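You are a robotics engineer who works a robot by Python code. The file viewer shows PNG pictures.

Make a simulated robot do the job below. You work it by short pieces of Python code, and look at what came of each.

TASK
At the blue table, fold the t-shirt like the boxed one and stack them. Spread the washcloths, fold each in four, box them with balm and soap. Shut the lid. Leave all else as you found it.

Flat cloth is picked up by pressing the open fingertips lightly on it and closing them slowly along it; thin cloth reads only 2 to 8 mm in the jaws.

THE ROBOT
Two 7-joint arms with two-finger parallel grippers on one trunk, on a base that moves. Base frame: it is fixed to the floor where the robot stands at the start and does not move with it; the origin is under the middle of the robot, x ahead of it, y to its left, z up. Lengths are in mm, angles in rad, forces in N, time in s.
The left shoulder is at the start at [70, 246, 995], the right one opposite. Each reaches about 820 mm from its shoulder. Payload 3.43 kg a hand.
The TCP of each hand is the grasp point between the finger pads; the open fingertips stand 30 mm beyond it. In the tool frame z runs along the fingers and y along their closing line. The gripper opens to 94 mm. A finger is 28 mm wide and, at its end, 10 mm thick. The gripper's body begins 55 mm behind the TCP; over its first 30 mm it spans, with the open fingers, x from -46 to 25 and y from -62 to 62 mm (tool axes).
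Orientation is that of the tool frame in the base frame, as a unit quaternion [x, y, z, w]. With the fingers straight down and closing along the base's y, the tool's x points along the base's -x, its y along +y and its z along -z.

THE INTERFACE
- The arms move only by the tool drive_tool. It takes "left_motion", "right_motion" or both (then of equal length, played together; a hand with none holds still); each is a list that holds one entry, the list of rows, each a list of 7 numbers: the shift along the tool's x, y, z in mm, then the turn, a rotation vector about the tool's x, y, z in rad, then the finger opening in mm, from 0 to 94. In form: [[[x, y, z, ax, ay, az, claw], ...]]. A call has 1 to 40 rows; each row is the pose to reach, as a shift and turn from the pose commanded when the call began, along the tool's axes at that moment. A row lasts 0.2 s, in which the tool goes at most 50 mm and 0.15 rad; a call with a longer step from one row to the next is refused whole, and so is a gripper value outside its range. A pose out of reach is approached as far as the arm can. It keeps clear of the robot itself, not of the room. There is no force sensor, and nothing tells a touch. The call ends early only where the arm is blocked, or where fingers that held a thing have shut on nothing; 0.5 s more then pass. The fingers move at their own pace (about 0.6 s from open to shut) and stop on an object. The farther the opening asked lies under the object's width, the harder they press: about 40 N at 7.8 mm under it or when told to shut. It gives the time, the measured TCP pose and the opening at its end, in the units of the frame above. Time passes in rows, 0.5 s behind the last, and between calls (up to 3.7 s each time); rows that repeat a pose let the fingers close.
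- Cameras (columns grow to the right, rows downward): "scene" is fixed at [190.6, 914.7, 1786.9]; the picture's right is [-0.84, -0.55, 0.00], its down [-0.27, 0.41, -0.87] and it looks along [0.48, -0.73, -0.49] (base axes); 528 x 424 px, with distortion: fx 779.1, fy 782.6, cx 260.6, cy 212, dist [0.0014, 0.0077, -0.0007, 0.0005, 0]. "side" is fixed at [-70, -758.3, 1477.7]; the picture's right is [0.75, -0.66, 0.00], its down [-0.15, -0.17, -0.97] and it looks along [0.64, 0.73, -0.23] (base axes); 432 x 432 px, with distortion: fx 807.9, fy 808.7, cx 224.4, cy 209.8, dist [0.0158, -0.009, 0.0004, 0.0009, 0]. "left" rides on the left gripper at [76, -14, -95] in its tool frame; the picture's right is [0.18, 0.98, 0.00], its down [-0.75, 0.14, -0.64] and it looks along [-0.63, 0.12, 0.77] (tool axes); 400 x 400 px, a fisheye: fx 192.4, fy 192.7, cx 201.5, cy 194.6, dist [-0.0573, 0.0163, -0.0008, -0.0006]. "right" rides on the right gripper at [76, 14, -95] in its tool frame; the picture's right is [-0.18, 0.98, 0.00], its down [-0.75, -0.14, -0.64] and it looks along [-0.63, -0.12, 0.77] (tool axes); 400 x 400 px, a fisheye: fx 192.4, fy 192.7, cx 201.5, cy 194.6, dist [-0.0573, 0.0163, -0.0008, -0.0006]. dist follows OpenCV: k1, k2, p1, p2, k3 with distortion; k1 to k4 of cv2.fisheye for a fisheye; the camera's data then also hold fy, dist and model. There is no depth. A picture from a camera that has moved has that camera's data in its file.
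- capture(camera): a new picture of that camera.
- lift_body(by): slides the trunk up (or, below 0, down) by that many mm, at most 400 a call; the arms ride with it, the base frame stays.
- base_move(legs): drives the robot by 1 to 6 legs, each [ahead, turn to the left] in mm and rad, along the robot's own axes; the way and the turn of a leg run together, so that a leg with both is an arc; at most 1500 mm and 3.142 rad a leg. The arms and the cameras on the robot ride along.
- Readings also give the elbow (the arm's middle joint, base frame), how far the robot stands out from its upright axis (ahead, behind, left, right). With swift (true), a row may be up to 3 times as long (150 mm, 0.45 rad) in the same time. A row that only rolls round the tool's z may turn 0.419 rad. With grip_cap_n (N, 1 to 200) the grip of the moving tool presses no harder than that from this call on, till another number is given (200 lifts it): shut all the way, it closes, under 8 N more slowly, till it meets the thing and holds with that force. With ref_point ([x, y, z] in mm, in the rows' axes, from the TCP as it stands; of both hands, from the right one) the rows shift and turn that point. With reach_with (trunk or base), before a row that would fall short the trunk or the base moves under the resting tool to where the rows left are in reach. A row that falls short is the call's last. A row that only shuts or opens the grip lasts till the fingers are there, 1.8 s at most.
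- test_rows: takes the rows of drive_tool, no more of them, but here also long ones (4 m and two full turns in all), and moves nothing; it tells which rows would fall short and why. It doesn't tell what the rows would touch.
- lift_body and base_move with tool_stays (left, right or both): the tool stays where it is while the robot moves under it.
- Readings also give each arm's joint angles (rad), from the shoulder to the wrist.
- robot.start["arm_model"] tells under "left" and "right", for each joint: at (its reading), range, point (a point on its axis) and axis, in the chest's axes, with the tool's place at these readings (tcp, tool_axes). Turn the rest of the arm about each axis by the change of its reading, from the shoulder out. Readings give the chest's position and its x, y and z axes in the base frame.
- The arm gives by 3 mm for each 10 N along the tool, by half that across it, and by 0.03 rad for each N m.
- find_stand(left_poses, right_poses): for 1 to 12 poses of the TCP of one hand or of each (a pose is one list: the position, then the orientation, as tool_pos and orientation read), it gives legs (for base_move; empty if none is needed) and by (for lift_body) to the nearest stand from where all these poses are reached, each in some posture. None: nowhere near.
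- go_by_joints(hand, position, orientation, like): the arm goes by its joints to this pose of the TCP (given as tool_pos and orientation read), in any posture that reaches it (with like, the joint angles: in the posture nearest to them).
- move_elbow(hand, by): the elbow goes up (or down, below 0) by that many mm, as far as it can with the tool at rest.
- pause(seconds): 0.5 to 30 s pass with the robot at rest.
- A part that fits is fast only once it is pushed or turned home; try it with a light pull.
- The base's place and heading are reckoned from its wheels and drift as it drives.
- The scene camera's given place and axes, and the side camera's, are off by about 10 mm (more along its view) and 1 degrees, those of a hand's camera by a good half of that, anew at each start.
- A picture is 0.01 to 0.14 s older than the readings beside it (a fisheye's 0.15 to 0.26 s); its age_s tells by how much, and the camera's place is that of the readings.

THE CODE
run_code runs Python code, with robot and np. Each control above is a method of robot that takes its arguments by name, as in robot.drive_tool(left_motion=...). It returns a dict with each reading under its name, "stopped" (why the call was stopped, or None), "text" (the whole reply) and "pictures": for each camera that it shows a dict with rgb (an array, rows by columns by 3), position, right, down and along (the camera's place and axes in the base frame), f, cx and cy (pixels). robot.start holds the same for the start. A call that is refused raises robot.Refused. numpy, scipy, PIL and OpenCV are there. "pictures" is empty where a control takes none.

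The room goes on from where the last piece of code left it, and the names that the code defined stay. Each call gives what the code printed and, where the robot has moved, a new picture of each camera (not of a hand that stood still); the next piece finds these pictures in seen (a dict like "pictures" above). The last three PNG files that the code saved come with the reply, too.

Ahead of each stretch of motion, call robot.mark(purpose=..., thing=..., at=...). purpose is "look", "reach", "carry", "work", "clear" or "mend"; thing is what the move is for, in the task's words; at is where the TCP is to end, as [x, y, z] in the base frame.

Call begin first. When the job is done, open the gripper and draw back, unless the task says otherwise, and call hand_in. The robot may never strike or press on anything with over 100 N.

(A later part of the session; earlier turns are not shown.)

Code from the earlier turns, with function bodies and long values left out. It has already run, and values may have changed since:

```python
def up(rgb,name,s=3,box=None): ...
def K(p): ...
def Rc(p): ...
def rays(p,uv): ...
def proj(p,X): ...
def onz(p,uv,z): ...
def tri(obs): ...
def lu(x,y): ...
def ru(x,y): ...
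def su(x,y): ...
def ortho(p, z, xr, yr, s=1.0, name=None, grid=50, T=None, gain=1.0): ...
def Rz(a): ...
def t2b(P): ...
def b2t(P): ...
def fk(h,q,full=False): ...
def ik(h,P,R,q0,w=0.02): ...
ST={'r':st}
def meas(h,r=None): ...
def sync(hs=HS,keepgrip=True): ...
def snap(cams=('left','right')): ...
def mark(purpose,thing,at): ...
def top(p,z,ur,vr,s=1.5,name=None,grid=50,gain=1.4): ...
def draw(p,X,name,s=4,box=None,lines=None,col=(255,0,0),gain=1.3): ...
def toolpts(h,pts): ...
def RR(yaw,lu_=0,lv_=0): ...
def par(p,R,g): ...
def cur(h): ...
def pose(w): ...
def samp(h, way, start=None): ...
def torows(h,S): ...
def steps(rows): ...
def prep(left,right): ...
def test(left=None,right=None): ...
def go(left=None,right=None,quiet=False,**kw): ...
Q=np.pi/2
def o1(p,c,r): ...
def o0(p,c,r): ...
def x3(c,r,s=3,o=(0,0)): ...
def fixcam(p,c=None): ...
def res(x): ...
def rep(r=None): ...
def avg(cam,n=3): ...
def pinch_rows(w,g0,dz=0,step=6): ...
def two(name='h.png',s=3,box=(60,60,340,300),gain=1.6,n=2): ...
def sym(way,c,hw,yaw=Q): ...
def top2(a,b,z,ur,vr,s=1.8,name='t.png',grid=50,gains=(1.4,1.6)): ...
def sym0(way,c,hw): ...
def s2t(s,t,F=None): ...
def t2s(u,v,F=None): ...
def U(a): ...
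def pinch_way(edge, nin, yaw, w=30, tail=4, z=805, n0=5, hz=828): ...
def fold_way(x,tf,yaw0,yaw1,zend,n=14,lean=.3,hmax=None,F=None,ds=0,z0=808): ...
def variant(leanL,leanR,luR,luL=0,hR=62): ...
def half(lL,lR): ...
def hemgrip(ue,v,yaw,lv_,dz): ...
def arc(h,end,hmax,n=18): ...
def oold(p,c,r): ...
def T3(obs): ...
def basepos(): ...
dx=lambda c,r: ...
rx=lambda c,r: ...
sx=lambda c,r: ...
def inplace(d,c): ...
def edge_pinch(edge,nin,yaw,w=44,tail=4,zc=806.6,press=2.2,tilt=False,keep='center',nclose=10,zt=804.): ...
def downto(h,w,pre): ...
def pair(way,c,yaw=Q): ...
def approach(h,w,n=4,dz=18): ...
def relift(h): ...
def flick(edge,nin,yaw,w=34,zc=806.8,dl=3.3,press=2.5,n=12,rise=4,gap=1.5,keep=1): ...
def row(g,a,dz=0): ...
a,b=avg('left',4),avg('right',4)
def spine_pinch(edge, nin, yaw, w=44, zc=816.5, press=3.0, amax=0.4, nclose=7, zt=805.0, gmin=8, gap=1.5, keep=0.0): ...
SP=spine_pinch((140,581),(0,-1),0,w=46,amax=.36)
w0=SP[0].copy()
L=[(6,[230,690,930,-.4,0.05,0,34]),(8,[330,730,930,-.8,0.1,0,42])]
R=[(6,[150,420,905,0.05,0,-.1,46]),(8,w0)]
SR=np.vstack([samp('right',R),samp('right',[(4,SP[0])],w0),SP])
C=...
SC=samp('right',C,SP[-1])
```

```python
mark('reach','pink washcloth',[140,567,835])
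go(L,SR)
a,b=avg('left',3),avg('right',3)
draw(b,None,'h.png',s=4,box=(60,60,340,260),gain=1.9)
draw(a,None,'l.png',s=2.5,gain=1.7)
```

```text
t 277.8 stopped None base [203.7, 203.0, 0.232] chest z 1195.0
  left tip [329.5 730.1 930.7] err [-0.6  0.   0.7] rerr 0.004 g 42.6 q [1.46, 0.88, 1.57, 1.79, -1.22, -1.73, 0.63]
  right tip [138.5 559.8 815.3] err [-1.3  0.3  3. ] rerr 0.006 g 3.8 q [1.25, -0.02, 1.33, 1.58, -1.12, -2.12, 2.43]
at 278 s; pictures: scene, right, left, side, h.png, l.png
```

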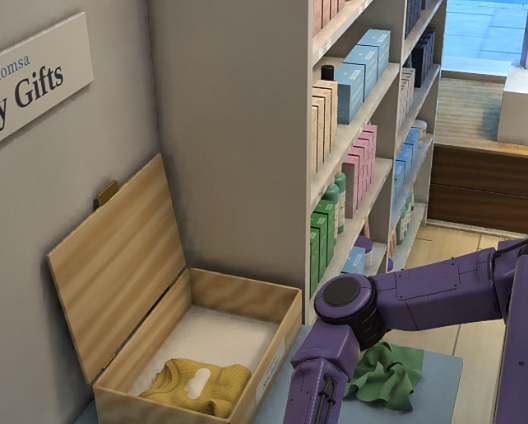

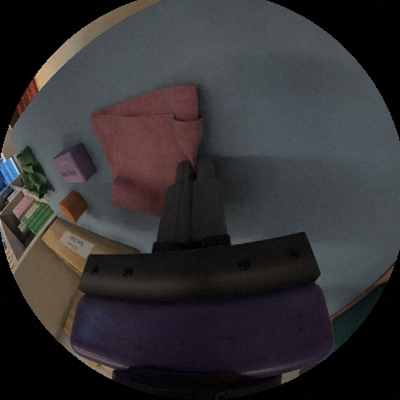

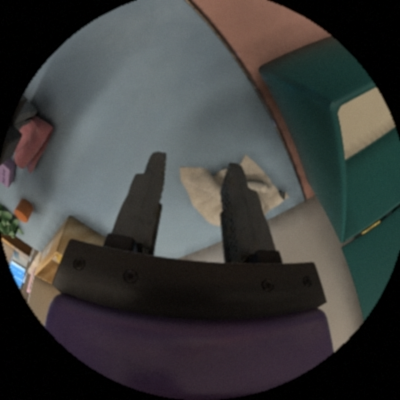

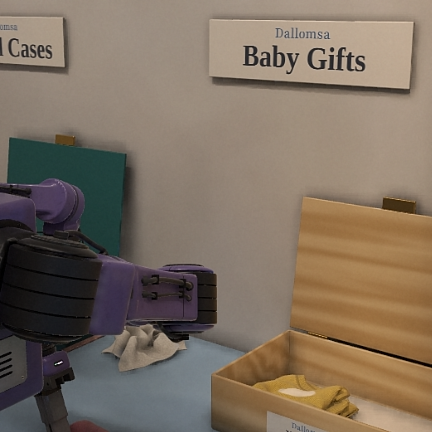

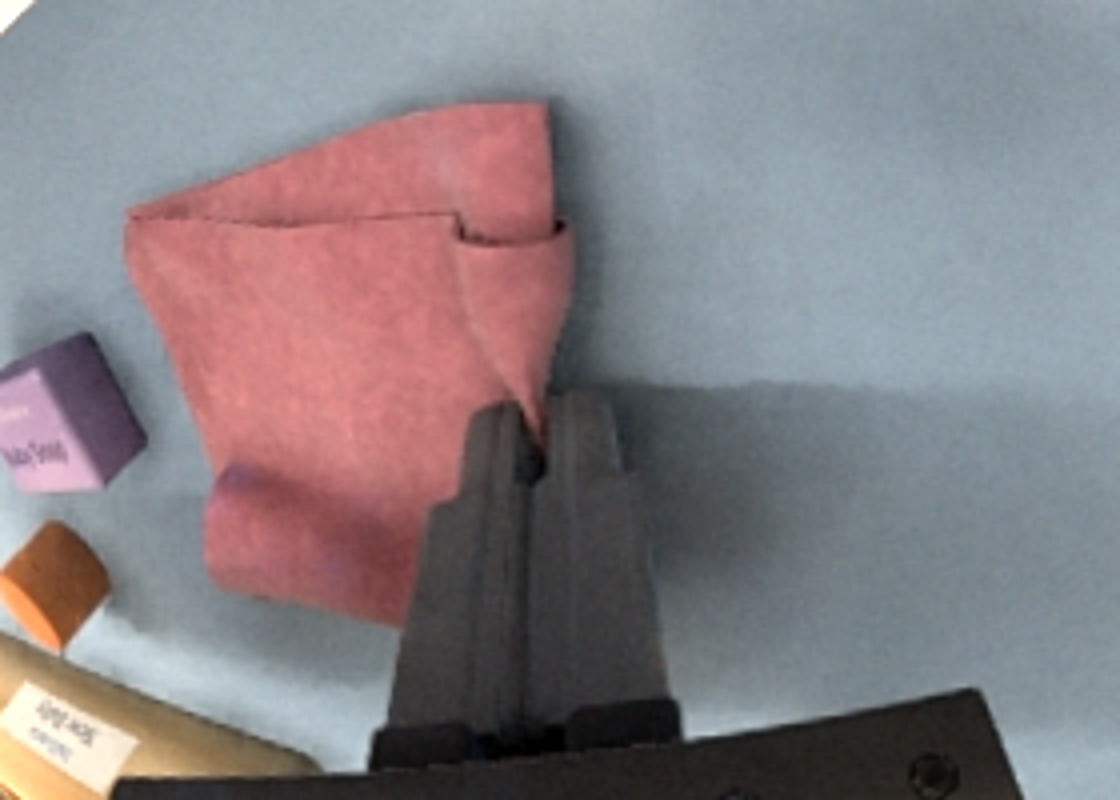

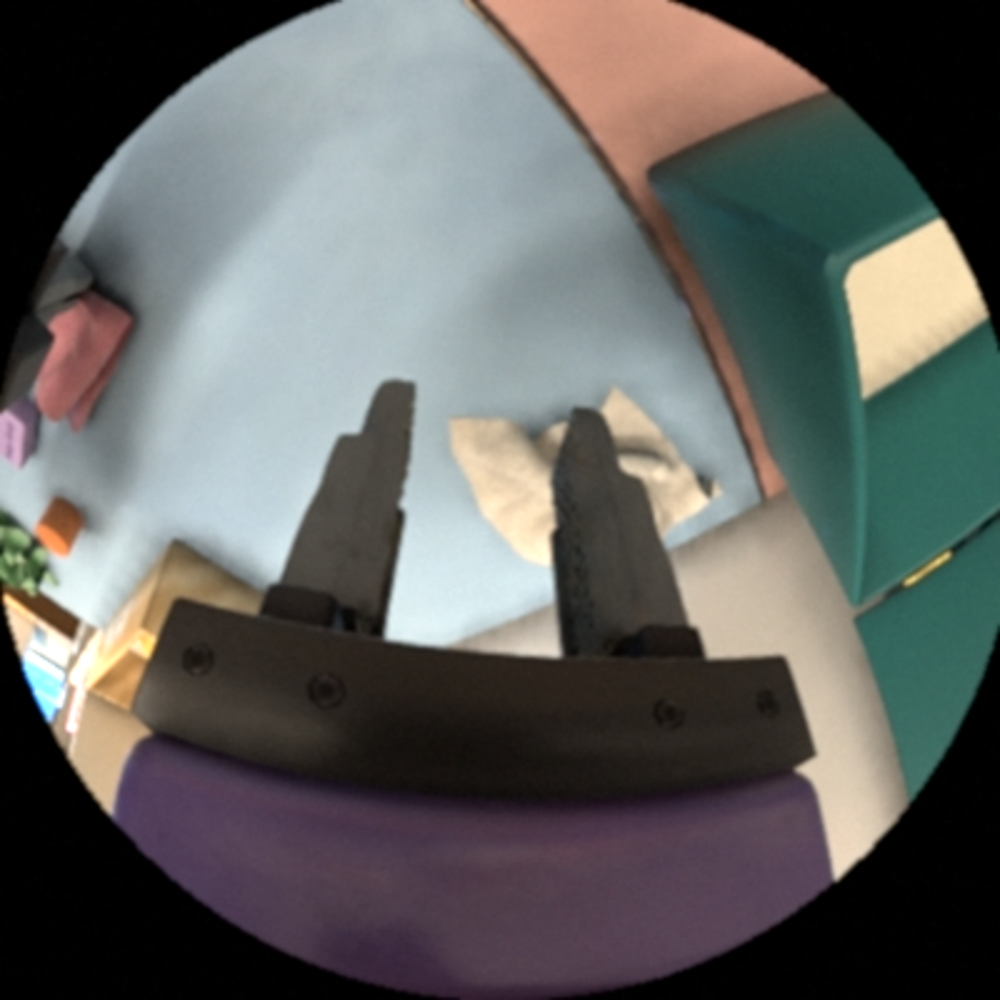

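```python
b=avg('right',6); a=avg('left',6)
top2(b,a,815,(20,240),(400,620),s=3,name='t.png',gains=(1.8,1.6))
draw(b,None,'h.png',s=10,box=(150,75,240,190),gain=2.0)
draw(a,None,'l.png',s=10,box=(0,90,80,190),gain=2.0)
```

```text
at 278 s; pictures: t.png, h.png, l.png
```

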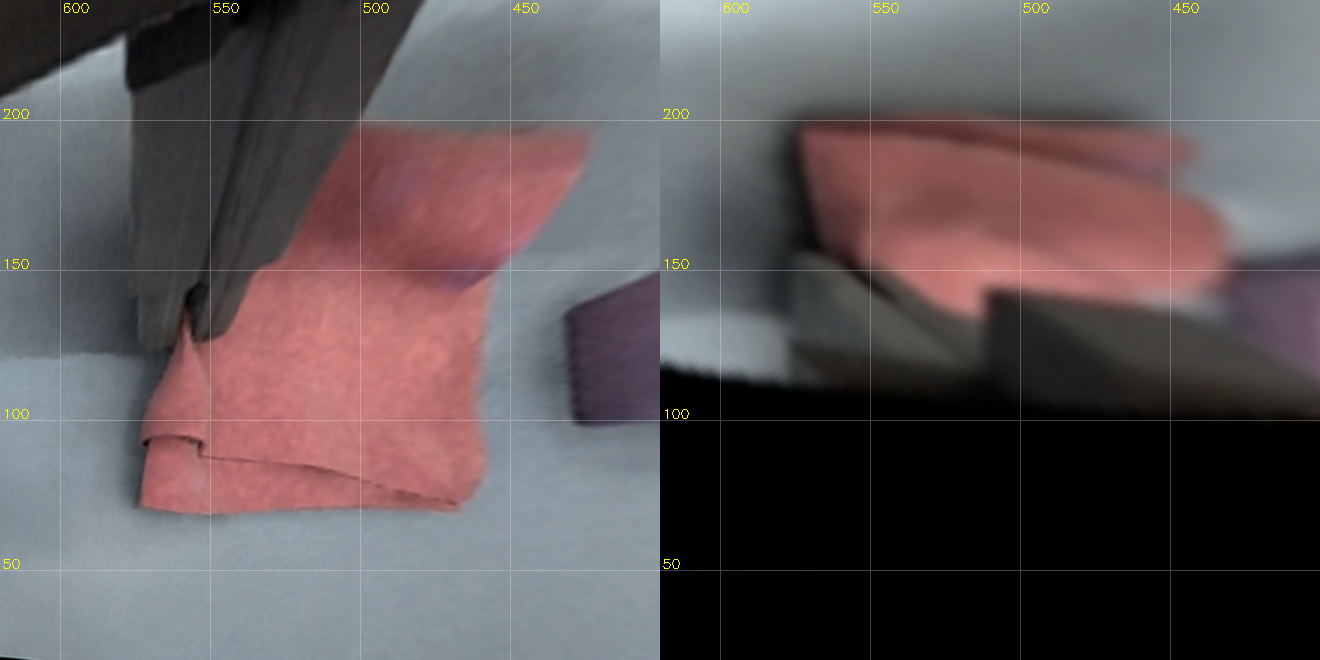

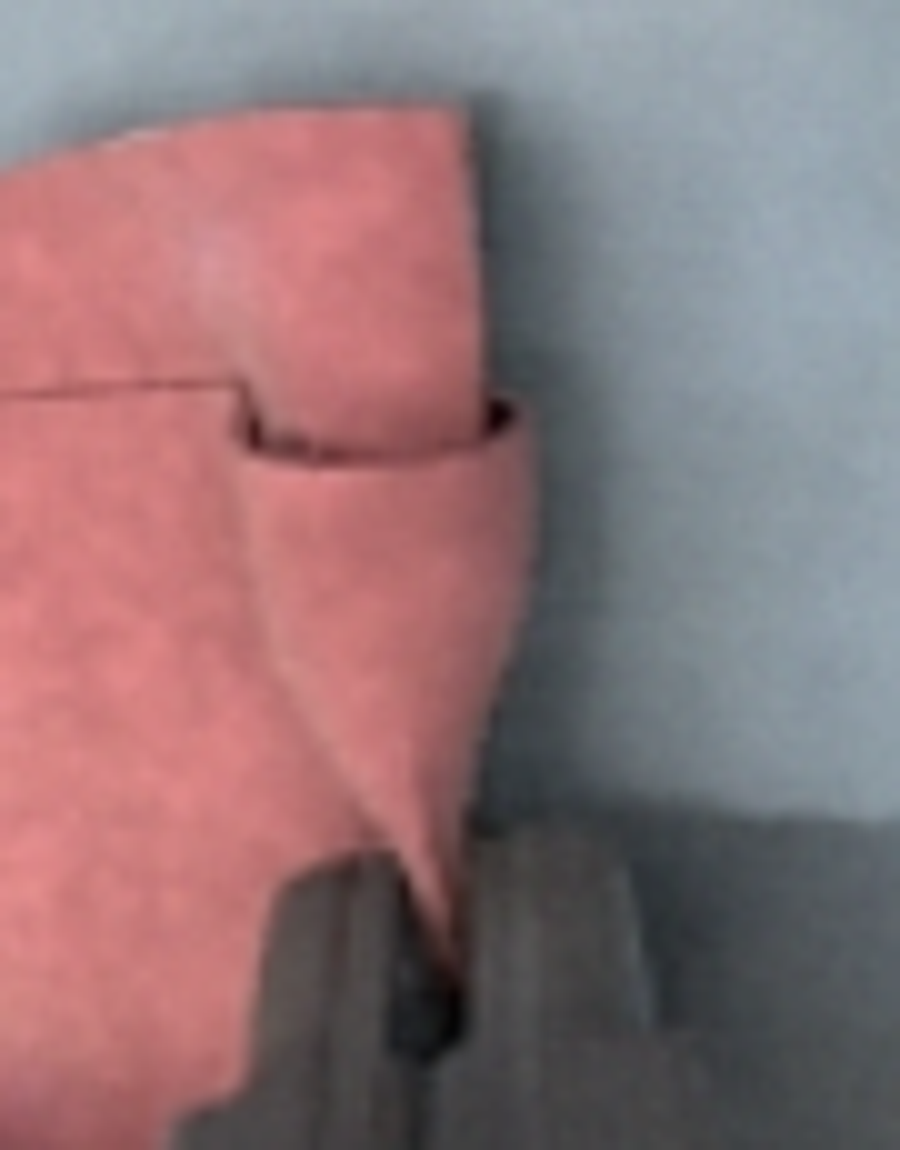

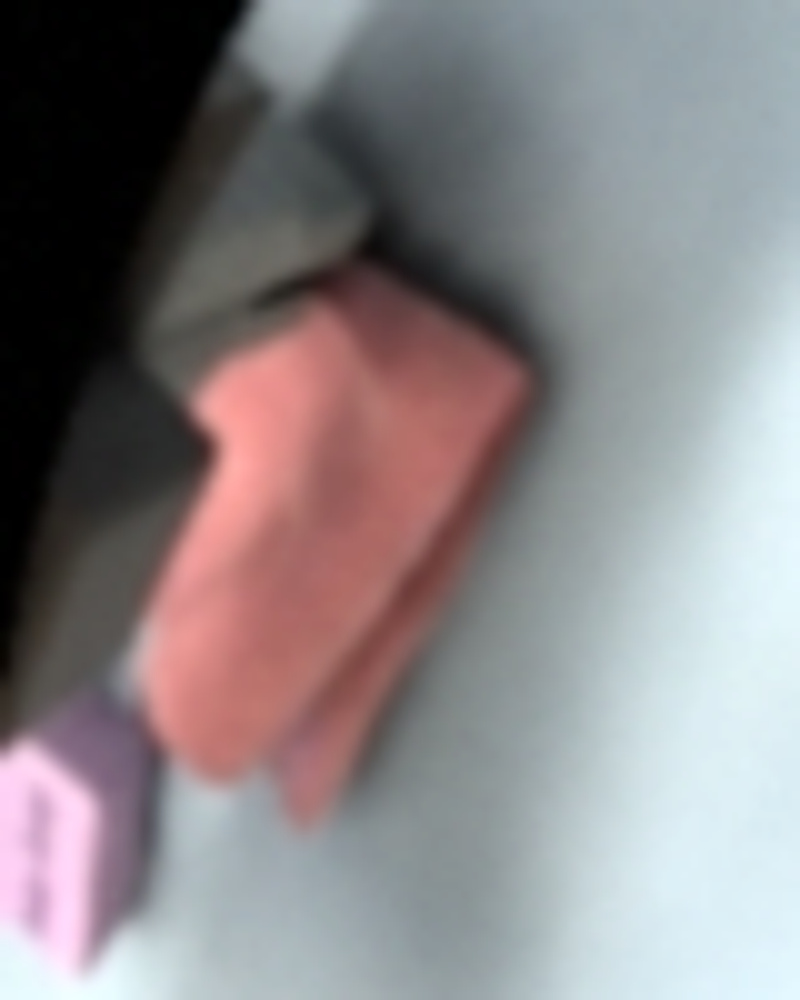

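```python
SP=spine_pinch((140,577),(0,-1),0,w=46,zc=815.7,press=3.6,amax=.38,nclose=11,zt=805.2,keep=1.0,gmin=12)
print(np.round(SP[:,[1,2,5,6]],2))
c=cur('right'); o1=c.copy(); o1[2]=823; o1[6]=14; o1[1]+=2
o2=SP[0].copy(); o2[2]=826
SR=np.vstack([samp('right',[(2,o1),(3,o2),(3,SP[0])]),SP])
test(None,SR)
mark('mend','pink washcloth',[140,548,835])
go(None,SR)
b=avg('right',4)
draw(b,None,'h.png',s=5,box=(80,60,280,230),gain=1.9)
```

```text
[[555.5 807.6  -0.2  46. ]
 [553.4 807.7  -0.2  41.8]
 [551.3 807.8  -0.2  37.6]
 [549.2 807.9  -0.3  33.5]
 [547.1 808.1  -0.3  29.3]
 [545.  808.2  -0.3  25.1]
 [543.  808.4  -0.4  20.9]
 [540.9 809.1  -0.4  16.7]
 [538.8 809.9  -0.4  12.6]
 [538.5 810.   -0.4   8.4]
 [538.5 810.1  -0.4   4.2]
 [538.5 810.1  -0.4   0. ]
 [538.5 810.1  -0.4   0. ]
 [538.5 810.1  -0.4   0. ]]
right 22 rows, max step 8.8 mm 0.079 rad
every row is in reach
t 283.2 stopped None base [203.7, 203.0, 0.232] chest z 1194.7
  left tip [329.5 730.2 930.7] err [-0.5  0.1  0.7] rerr 0.004 g 42.6 q [1.46, 0.88, 1.57, 1.79, -1.21, -1.73, 0.63]
  right tip [138.9 539.  813.7] err [-1.2  0.5  3.5] rerr 0.005 g 4.0 q [1.25, 0.03, 1.32, 1.65, -1.13, -2.14, 2.44]
at 283 s; pictures: scene, right, side, h.png
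```

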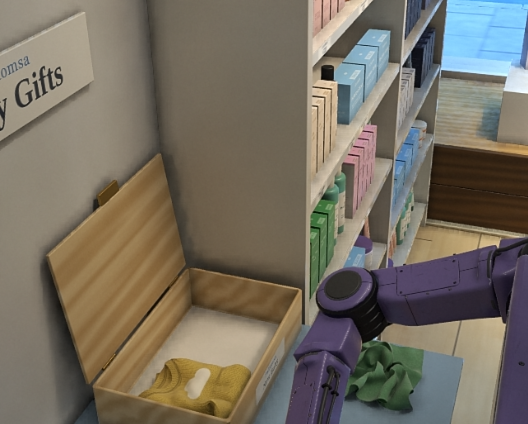

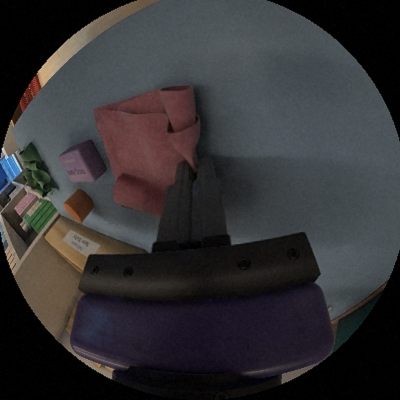

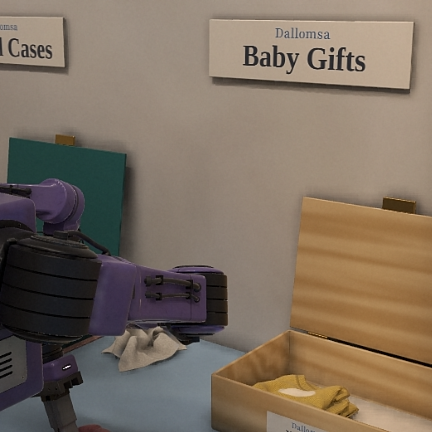

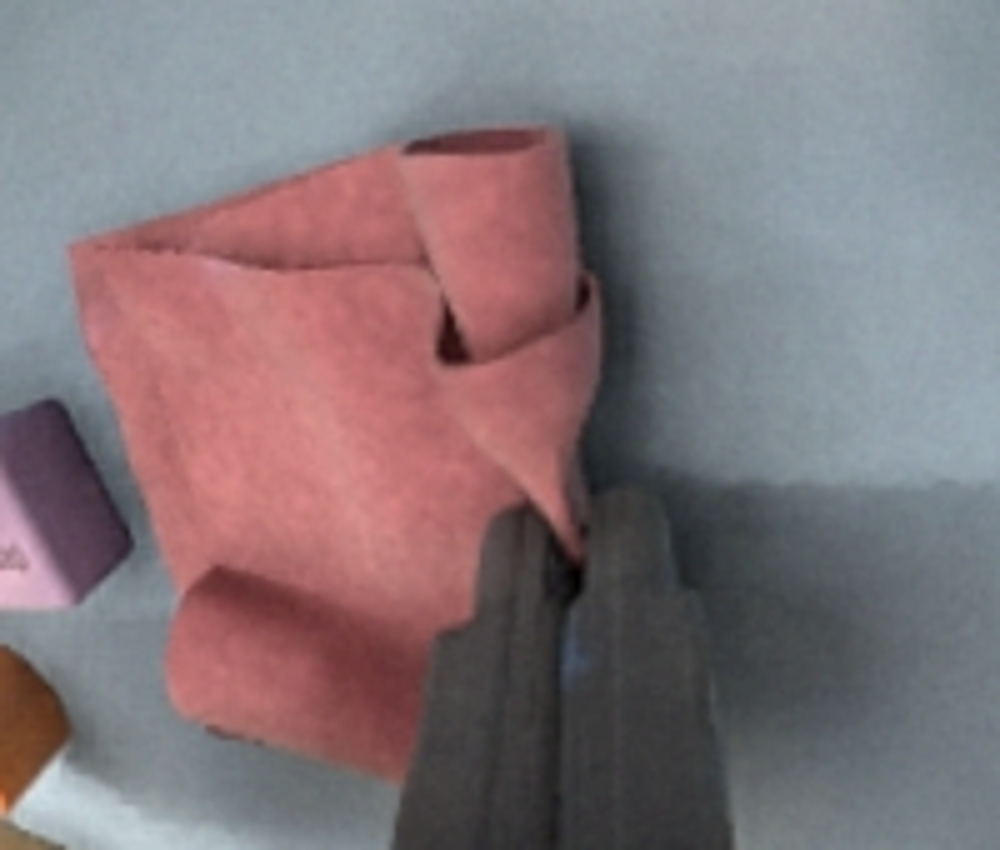

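```python
mark('carry','pink washcloth',[440,130,850])
go(None,[(2,[140,536,826,0,0,-.38,0]),(4,[140,522,872,0,0,-.3,0])])
a,b=avg('left',4),avg('right',4)
draw(b,None,'h.png',s=5,box=(80,60,280,230),gain=1.9)
draw(a,None,'l.png',s=8,box=(0,90,90,210),gain=2.0)
p=avg('side',4); draw(p,None,'s.png',s=6,box=(0,340,160,432),gain=1.6)
```

```text
t 284.8 stopped None base [203.7, 203.0, 0.232] chest z 1194.9
  left tip [329.7 730.3 931.2] err [-0.4  0.3  1.2] rerr 0.004 g 42.6 q [1.46, 0.89, 1.57, 1.79, -1.21, -1.73, 0.63]
  right tip [138.8 522.5 874.1] err [-1.1  0.5  2.1] rerr 0.005 g 3.8 q [1.35, 0.17, 1.41, 1.86, -1.02, -2.17, 2.49]
at 285 s; pictures: scene, right, side, h.png, l.png, s.png
```

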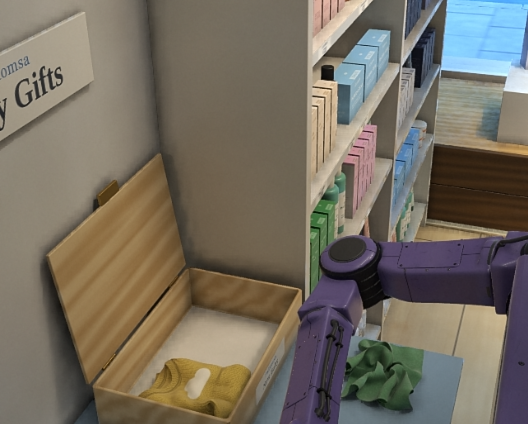

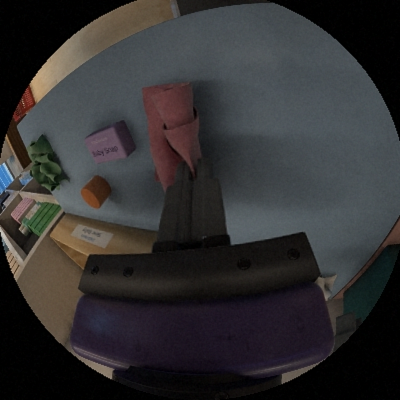

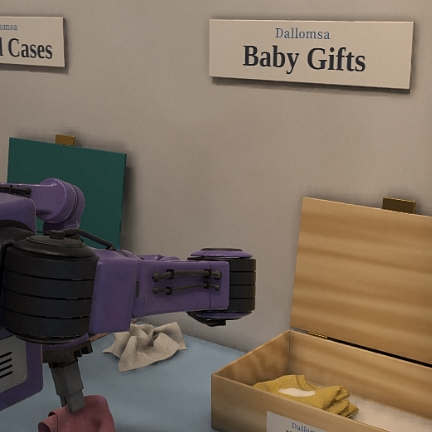

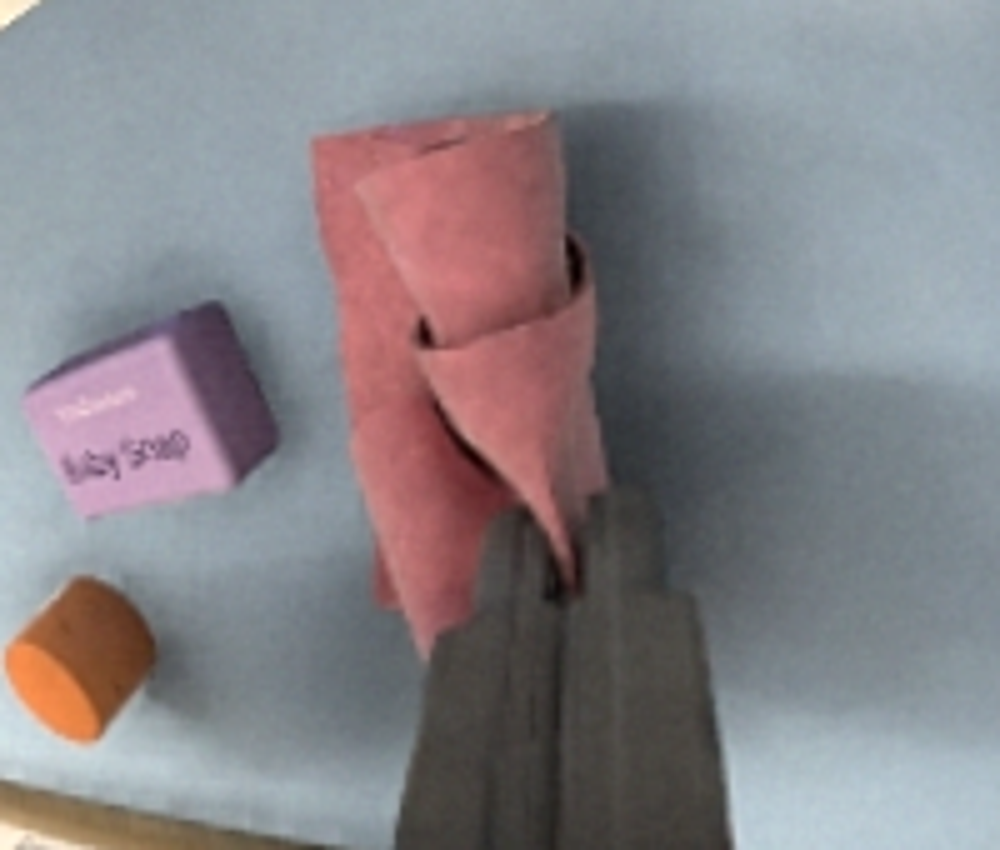

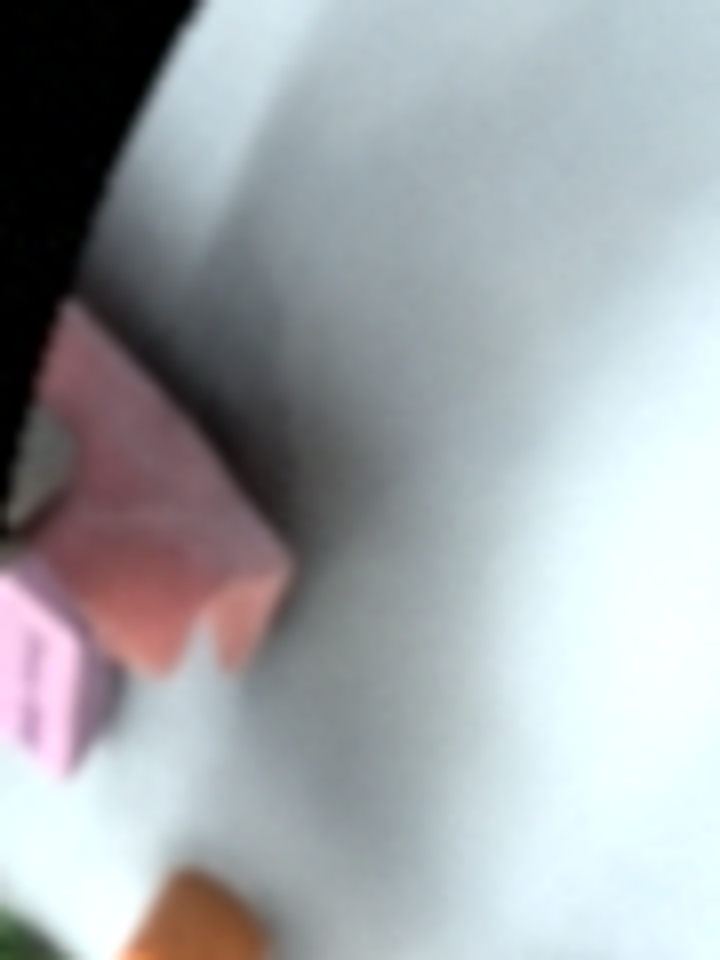

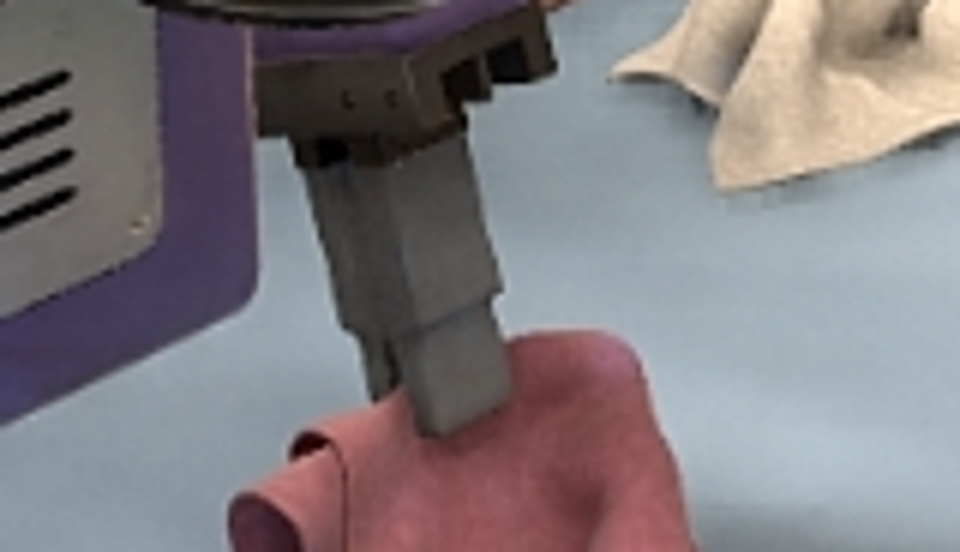

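```python
go(None,[(5,[142,500,925,0,0,-.15,0])])
a,b=avg('left',4),avg('right',4)
draw(b,None,'h.png',s=5,box=(80,60,280,230),gain=1.9)
p=avg('side',4); draw(p,None,'s.png',s=6,box=(0,310,180,432),gain=1.6)
```

```text
t 286.3 stopped None base [203.7, 203.0, 0.232] chest z 1194.7
  left tip [329.7 730.4 931.1] err [-0.4  0.4  1.1] rerr 0.004 g 42.6 q [1.46, 0.89, 1.57, 1.79, -1.21, -1.73, 0.63]
  right tip [141.  500.  927.3] err [-0.9 -0.   2.3] rerr 0.004 g 3.8 q [1.4, 0.37, 1.54, 2.07, -1.0, -2.12, 2.44]
at 287 s; pictures: scene, right, side, h.png, s.png
```

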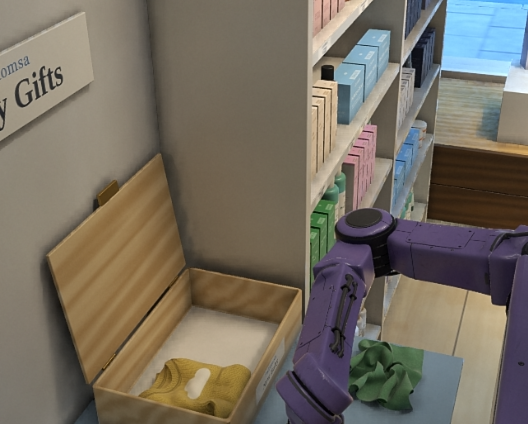

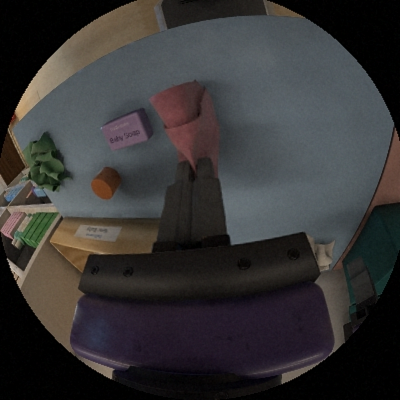

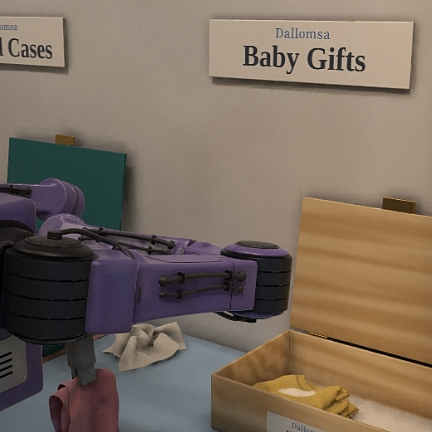

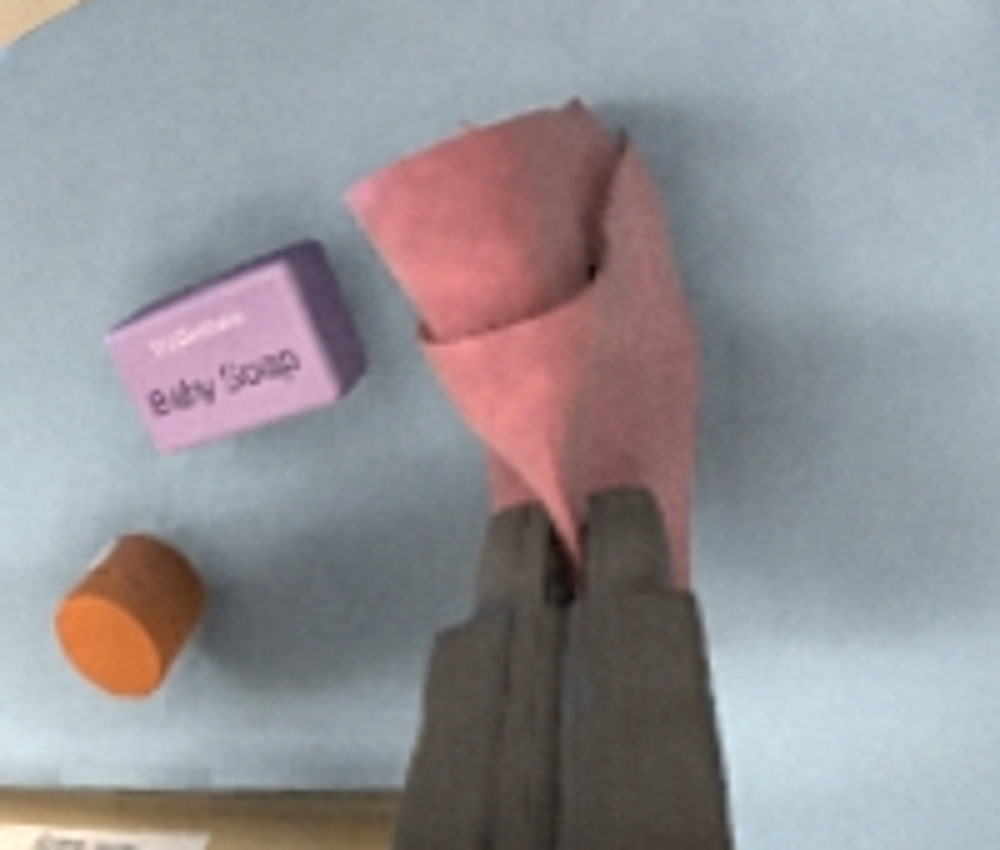

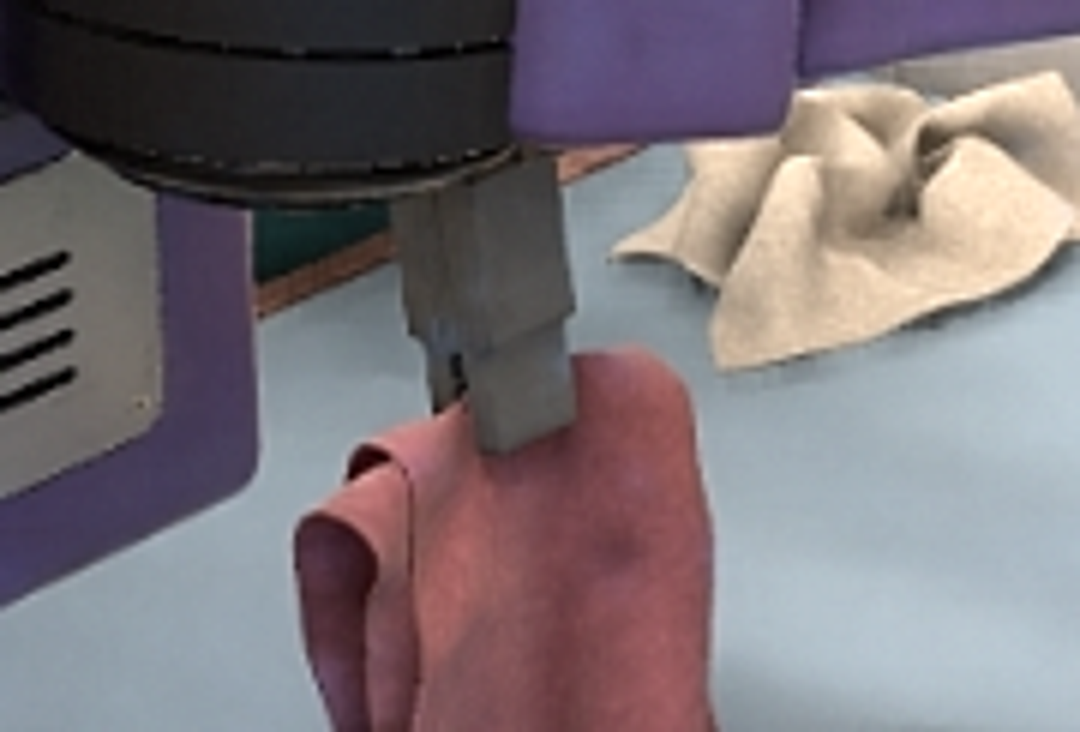

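```python
C=[(6,[185,440,1015,0.35,0.03,-.05,0]),(7,[310,290,1050,0.95,0.15,0,0]),(7,[470,150,1040,1.48,0.3,0,0]),(6,[522,126,955,Q,.36,0,0])]
test(None,C)
go(None,C)
print(b2t(np.array(ST['r']['right_elbow'])) if 'right_elbow' in ST['r'] else [k for k in ST['r']])
b=avg('right',4)
draw(b,None,'h.png',s=2.5,gain=1.9)
p=avg('scene',4); draw(p,None,'s.png',s=4,box=(80,200,330,424),gain=1.2)
```

```text
right 26 rows, max step 35.5 mm 0.095 rad
every row is in reach
t 292.9 stopped None base [203.7, 203.0, 0.232] chest z 1195.1
  left tip [329.7 730.2 931.1] err [-0.3  0.2  1.1] rerr 0.004 g 42.6 q [1.46, 0.88, 1.57, 1.79, -1.21, -1.73, 0.63]
  right tip [521.  126.5 954.7] err [-0.9  0.6 -0.3] rerr 0.005 g 3.8 q [1.25, 0.72, 2.1, 0.95, -1.54, -1.57, -0.94]
[ 111.5  101.8 1135. ]
at 293 s; pictures: scene, right, side, h.png, s.png
```

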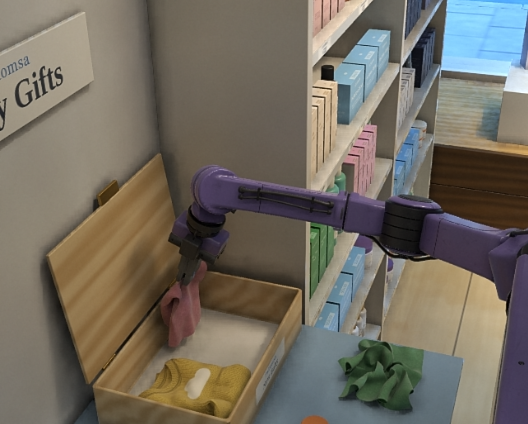

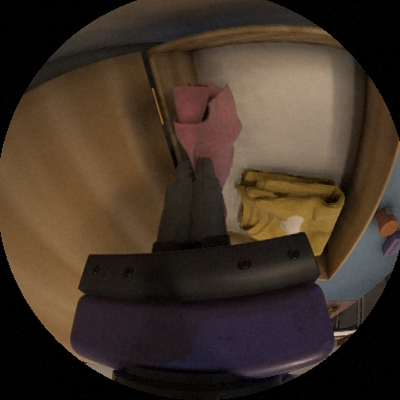

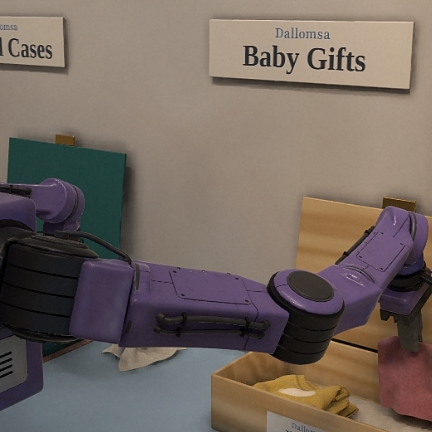

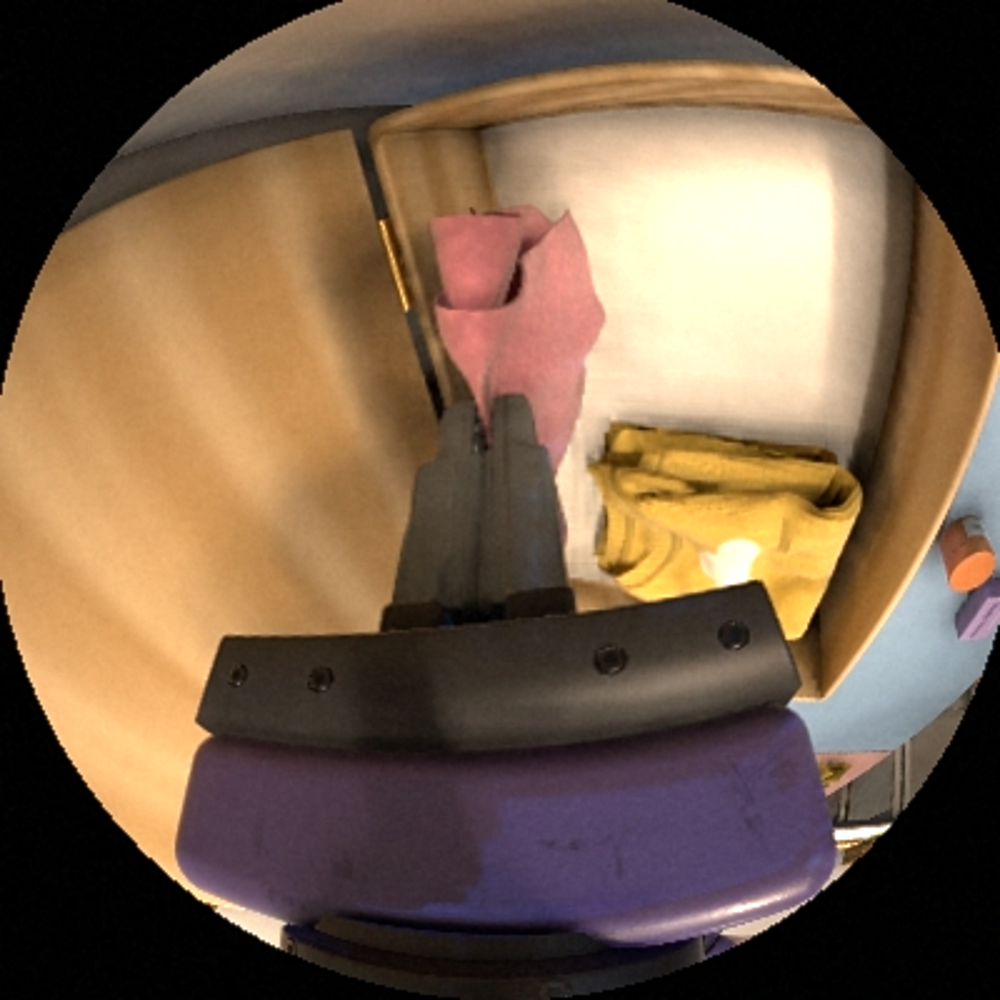

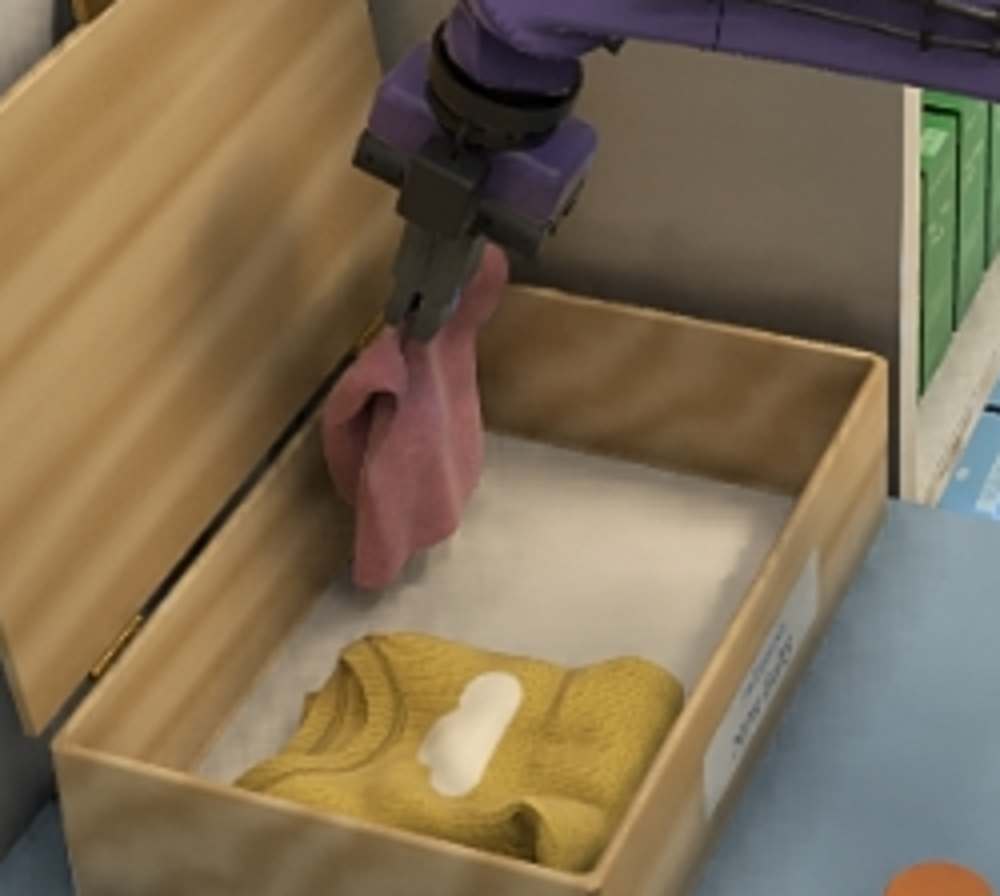

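```python
sd=avg('side',4); draw(sd,None,'d.png',s=8,box=(350,300,432,432),gain=1.7)
for uv in [(80+372/4,200+585/4),(80+455/4,200+535/4),(80+335/4,200+480/4)]:
    print([np.round(b2t(onz(p,uv,z)),0).tolist() for z in (820,835,850)])
for uv in [(602/2.5,320/2.5),(568/2.5,212/2.5),(528/2.5,208/2.5),(558/2.5,470/2.5)]:
    print('R',[np.round(b2t(onz(b,uv,z)),0).tolist() for z in (820,835,850)])
```

```text
[[[530.0, 163.0, 820.0]], [[521.0, 179.0, 835.0]], [[512.0, 196.0, 850.0]]]
[[[509.0, 114.0, 820.0]], [[500.0, 131.0, 835.0]], [[491.0, 148.0, 850.0]]]
[[[585.0, 95.0, 820.0]], [[575.0, 112.0, 835.0]], [[565.0, 130.0, 850.0]]]
R [[[511.0, 142.0, 820.0]], [[508.0, 137.0, 835.0]], [[505.0, 131.0, 850.0]]]
R [[[521.0, 80.0, 820.0]], [[517.0, 78.0, 835.0]], [[514.0, 76.0, 850.0]]]
R [[[542.0, 75.0, 820.0]], [[537.0, 74.0, 835.0]], [[532.0, 72.0, 850.0]]]
R [[[551.0, 252.0, 820.0]], [[546.0, 239.0, 835.0]], [[540.0, 227.0, 850.0]]]
at 293 s; pictures: d.png
```

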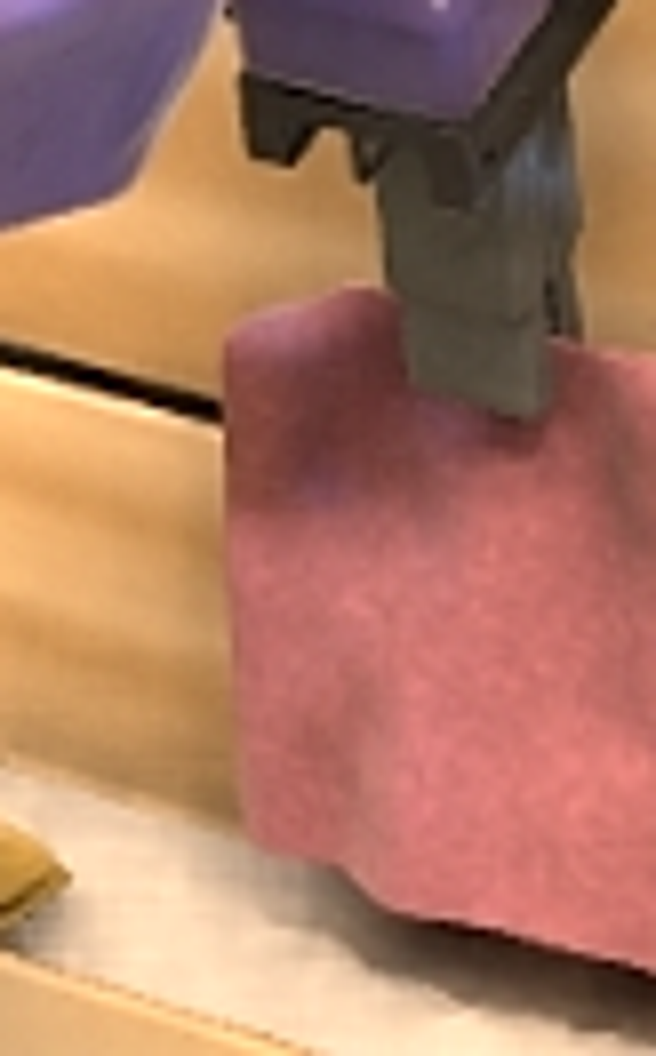

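```python
C=[(3,[532,126,942,Q,.36,0,0]),(2,[521,126,923,Q,.35,0,0]),(3,[492,126,890,Q,.31,0,0]),(3,[461,126,856,Q,.26,0,0]),(4,[433,126,826,Q,.2,0,0])]
test(None,C)
go(None,C)
b=avg('right',4)
draw(b,None,'h.png',s=2.5,gain=1.9)
p=avg('scene',4); draw(p,None,'s.png',s=4,box=(80,200,330,424),gain=1.2)
```

```text
right 15 rows, max step 15.7 mm 0.020 rad
every row is in reach
t 296.4 stopped None base [203.7, 203.0, 0.232] chest z 1194.9
  left tip [329.6 730.4 931.2] err [-0.5  0.3  1.2] rerr 0.004 g 42.6 q [1.46, 0.88, 1.57, 1.79, -1.21, -1.73, 0.63]
  right tip [431.7 127.1 827. ] err [-1.3  1.   1. ] rerr 0.003 g 3.8 q [0.99, 0.88, 2.02, 1.2, -1.52, -1.47, -0.87]
at 296 s; pictures: scene, right, side, h.png, s.png
```

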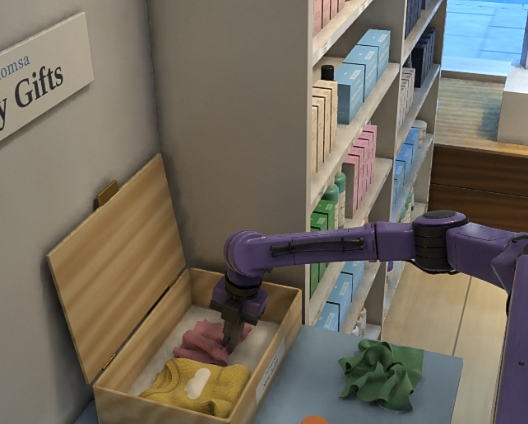

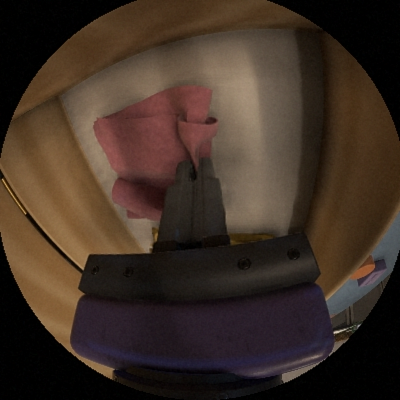

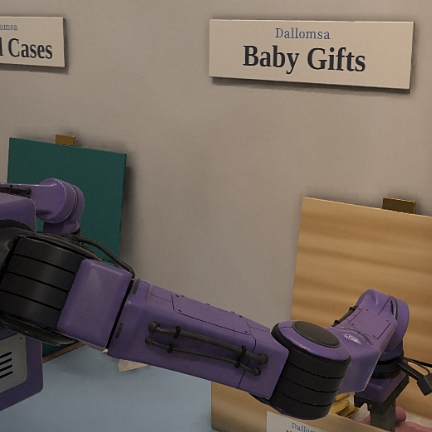

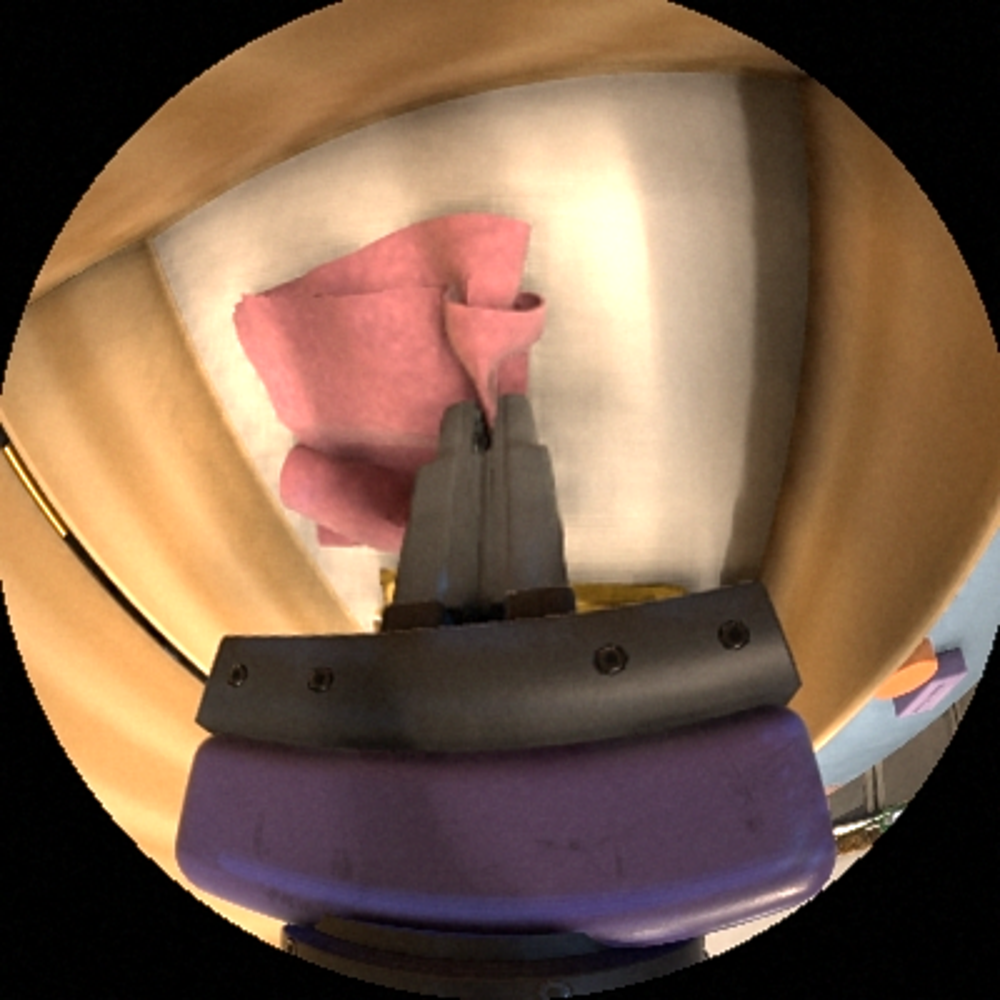

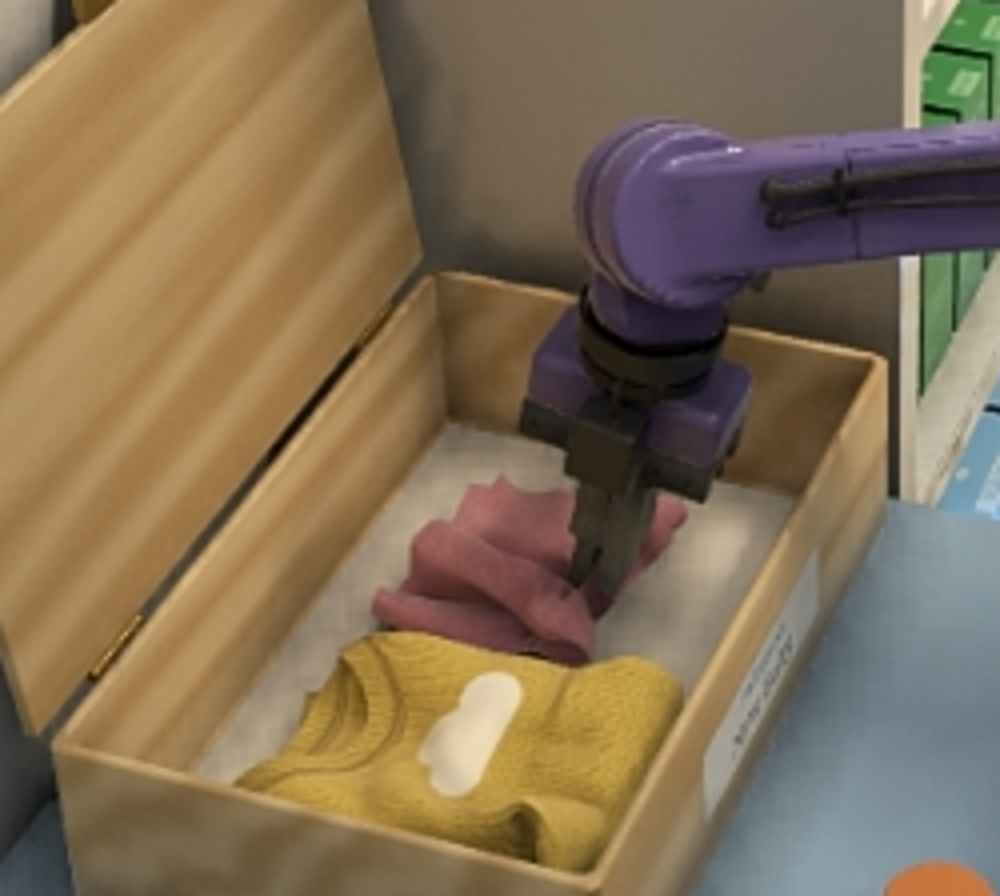

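```python
C=[(2,[427,126,826,Q,.2,0,20]),(2,[418,126,834,Q,.2,0,28]),(4,[420,128,905,Q,.18,0,32])]
mark('clear','pink washcloth',[420,128,930])
go(None,C)
b=avg('right',4)
draw(b,None,'h.png',s=4,box=(60,40,320,260),gain=1.7)
p=avg('scene',4); draw(p,None,'s.png',s=7,box=(140,290,290,400),gain=1.2)
top2(b,p,820,(320,580),(10,260),s=2.6,name='t.png',gains=(1.6,1.2))
```

```text
t 298.4 stopped None base [203.7, 203.0, 0.232] chest z 1194.6
  left tip [329.7 730.2 931.1] err [-0.3  0.2  1.1] rerr 0.004 g 42.6 q [1.46, 0.88, 1.57, 1.79, -1.21, -1.73, 0.64]
  right tip [419.6 128.5 905.5] err [-0.4  0.5  0.5] rerr 0.002 g 30.8 q [1.08, 0.97, 2.07, 1.35, -1.39, -1.7, -0.72]
at 298 s; pictures: scene, right, side, h.png, s.png, t.png
```

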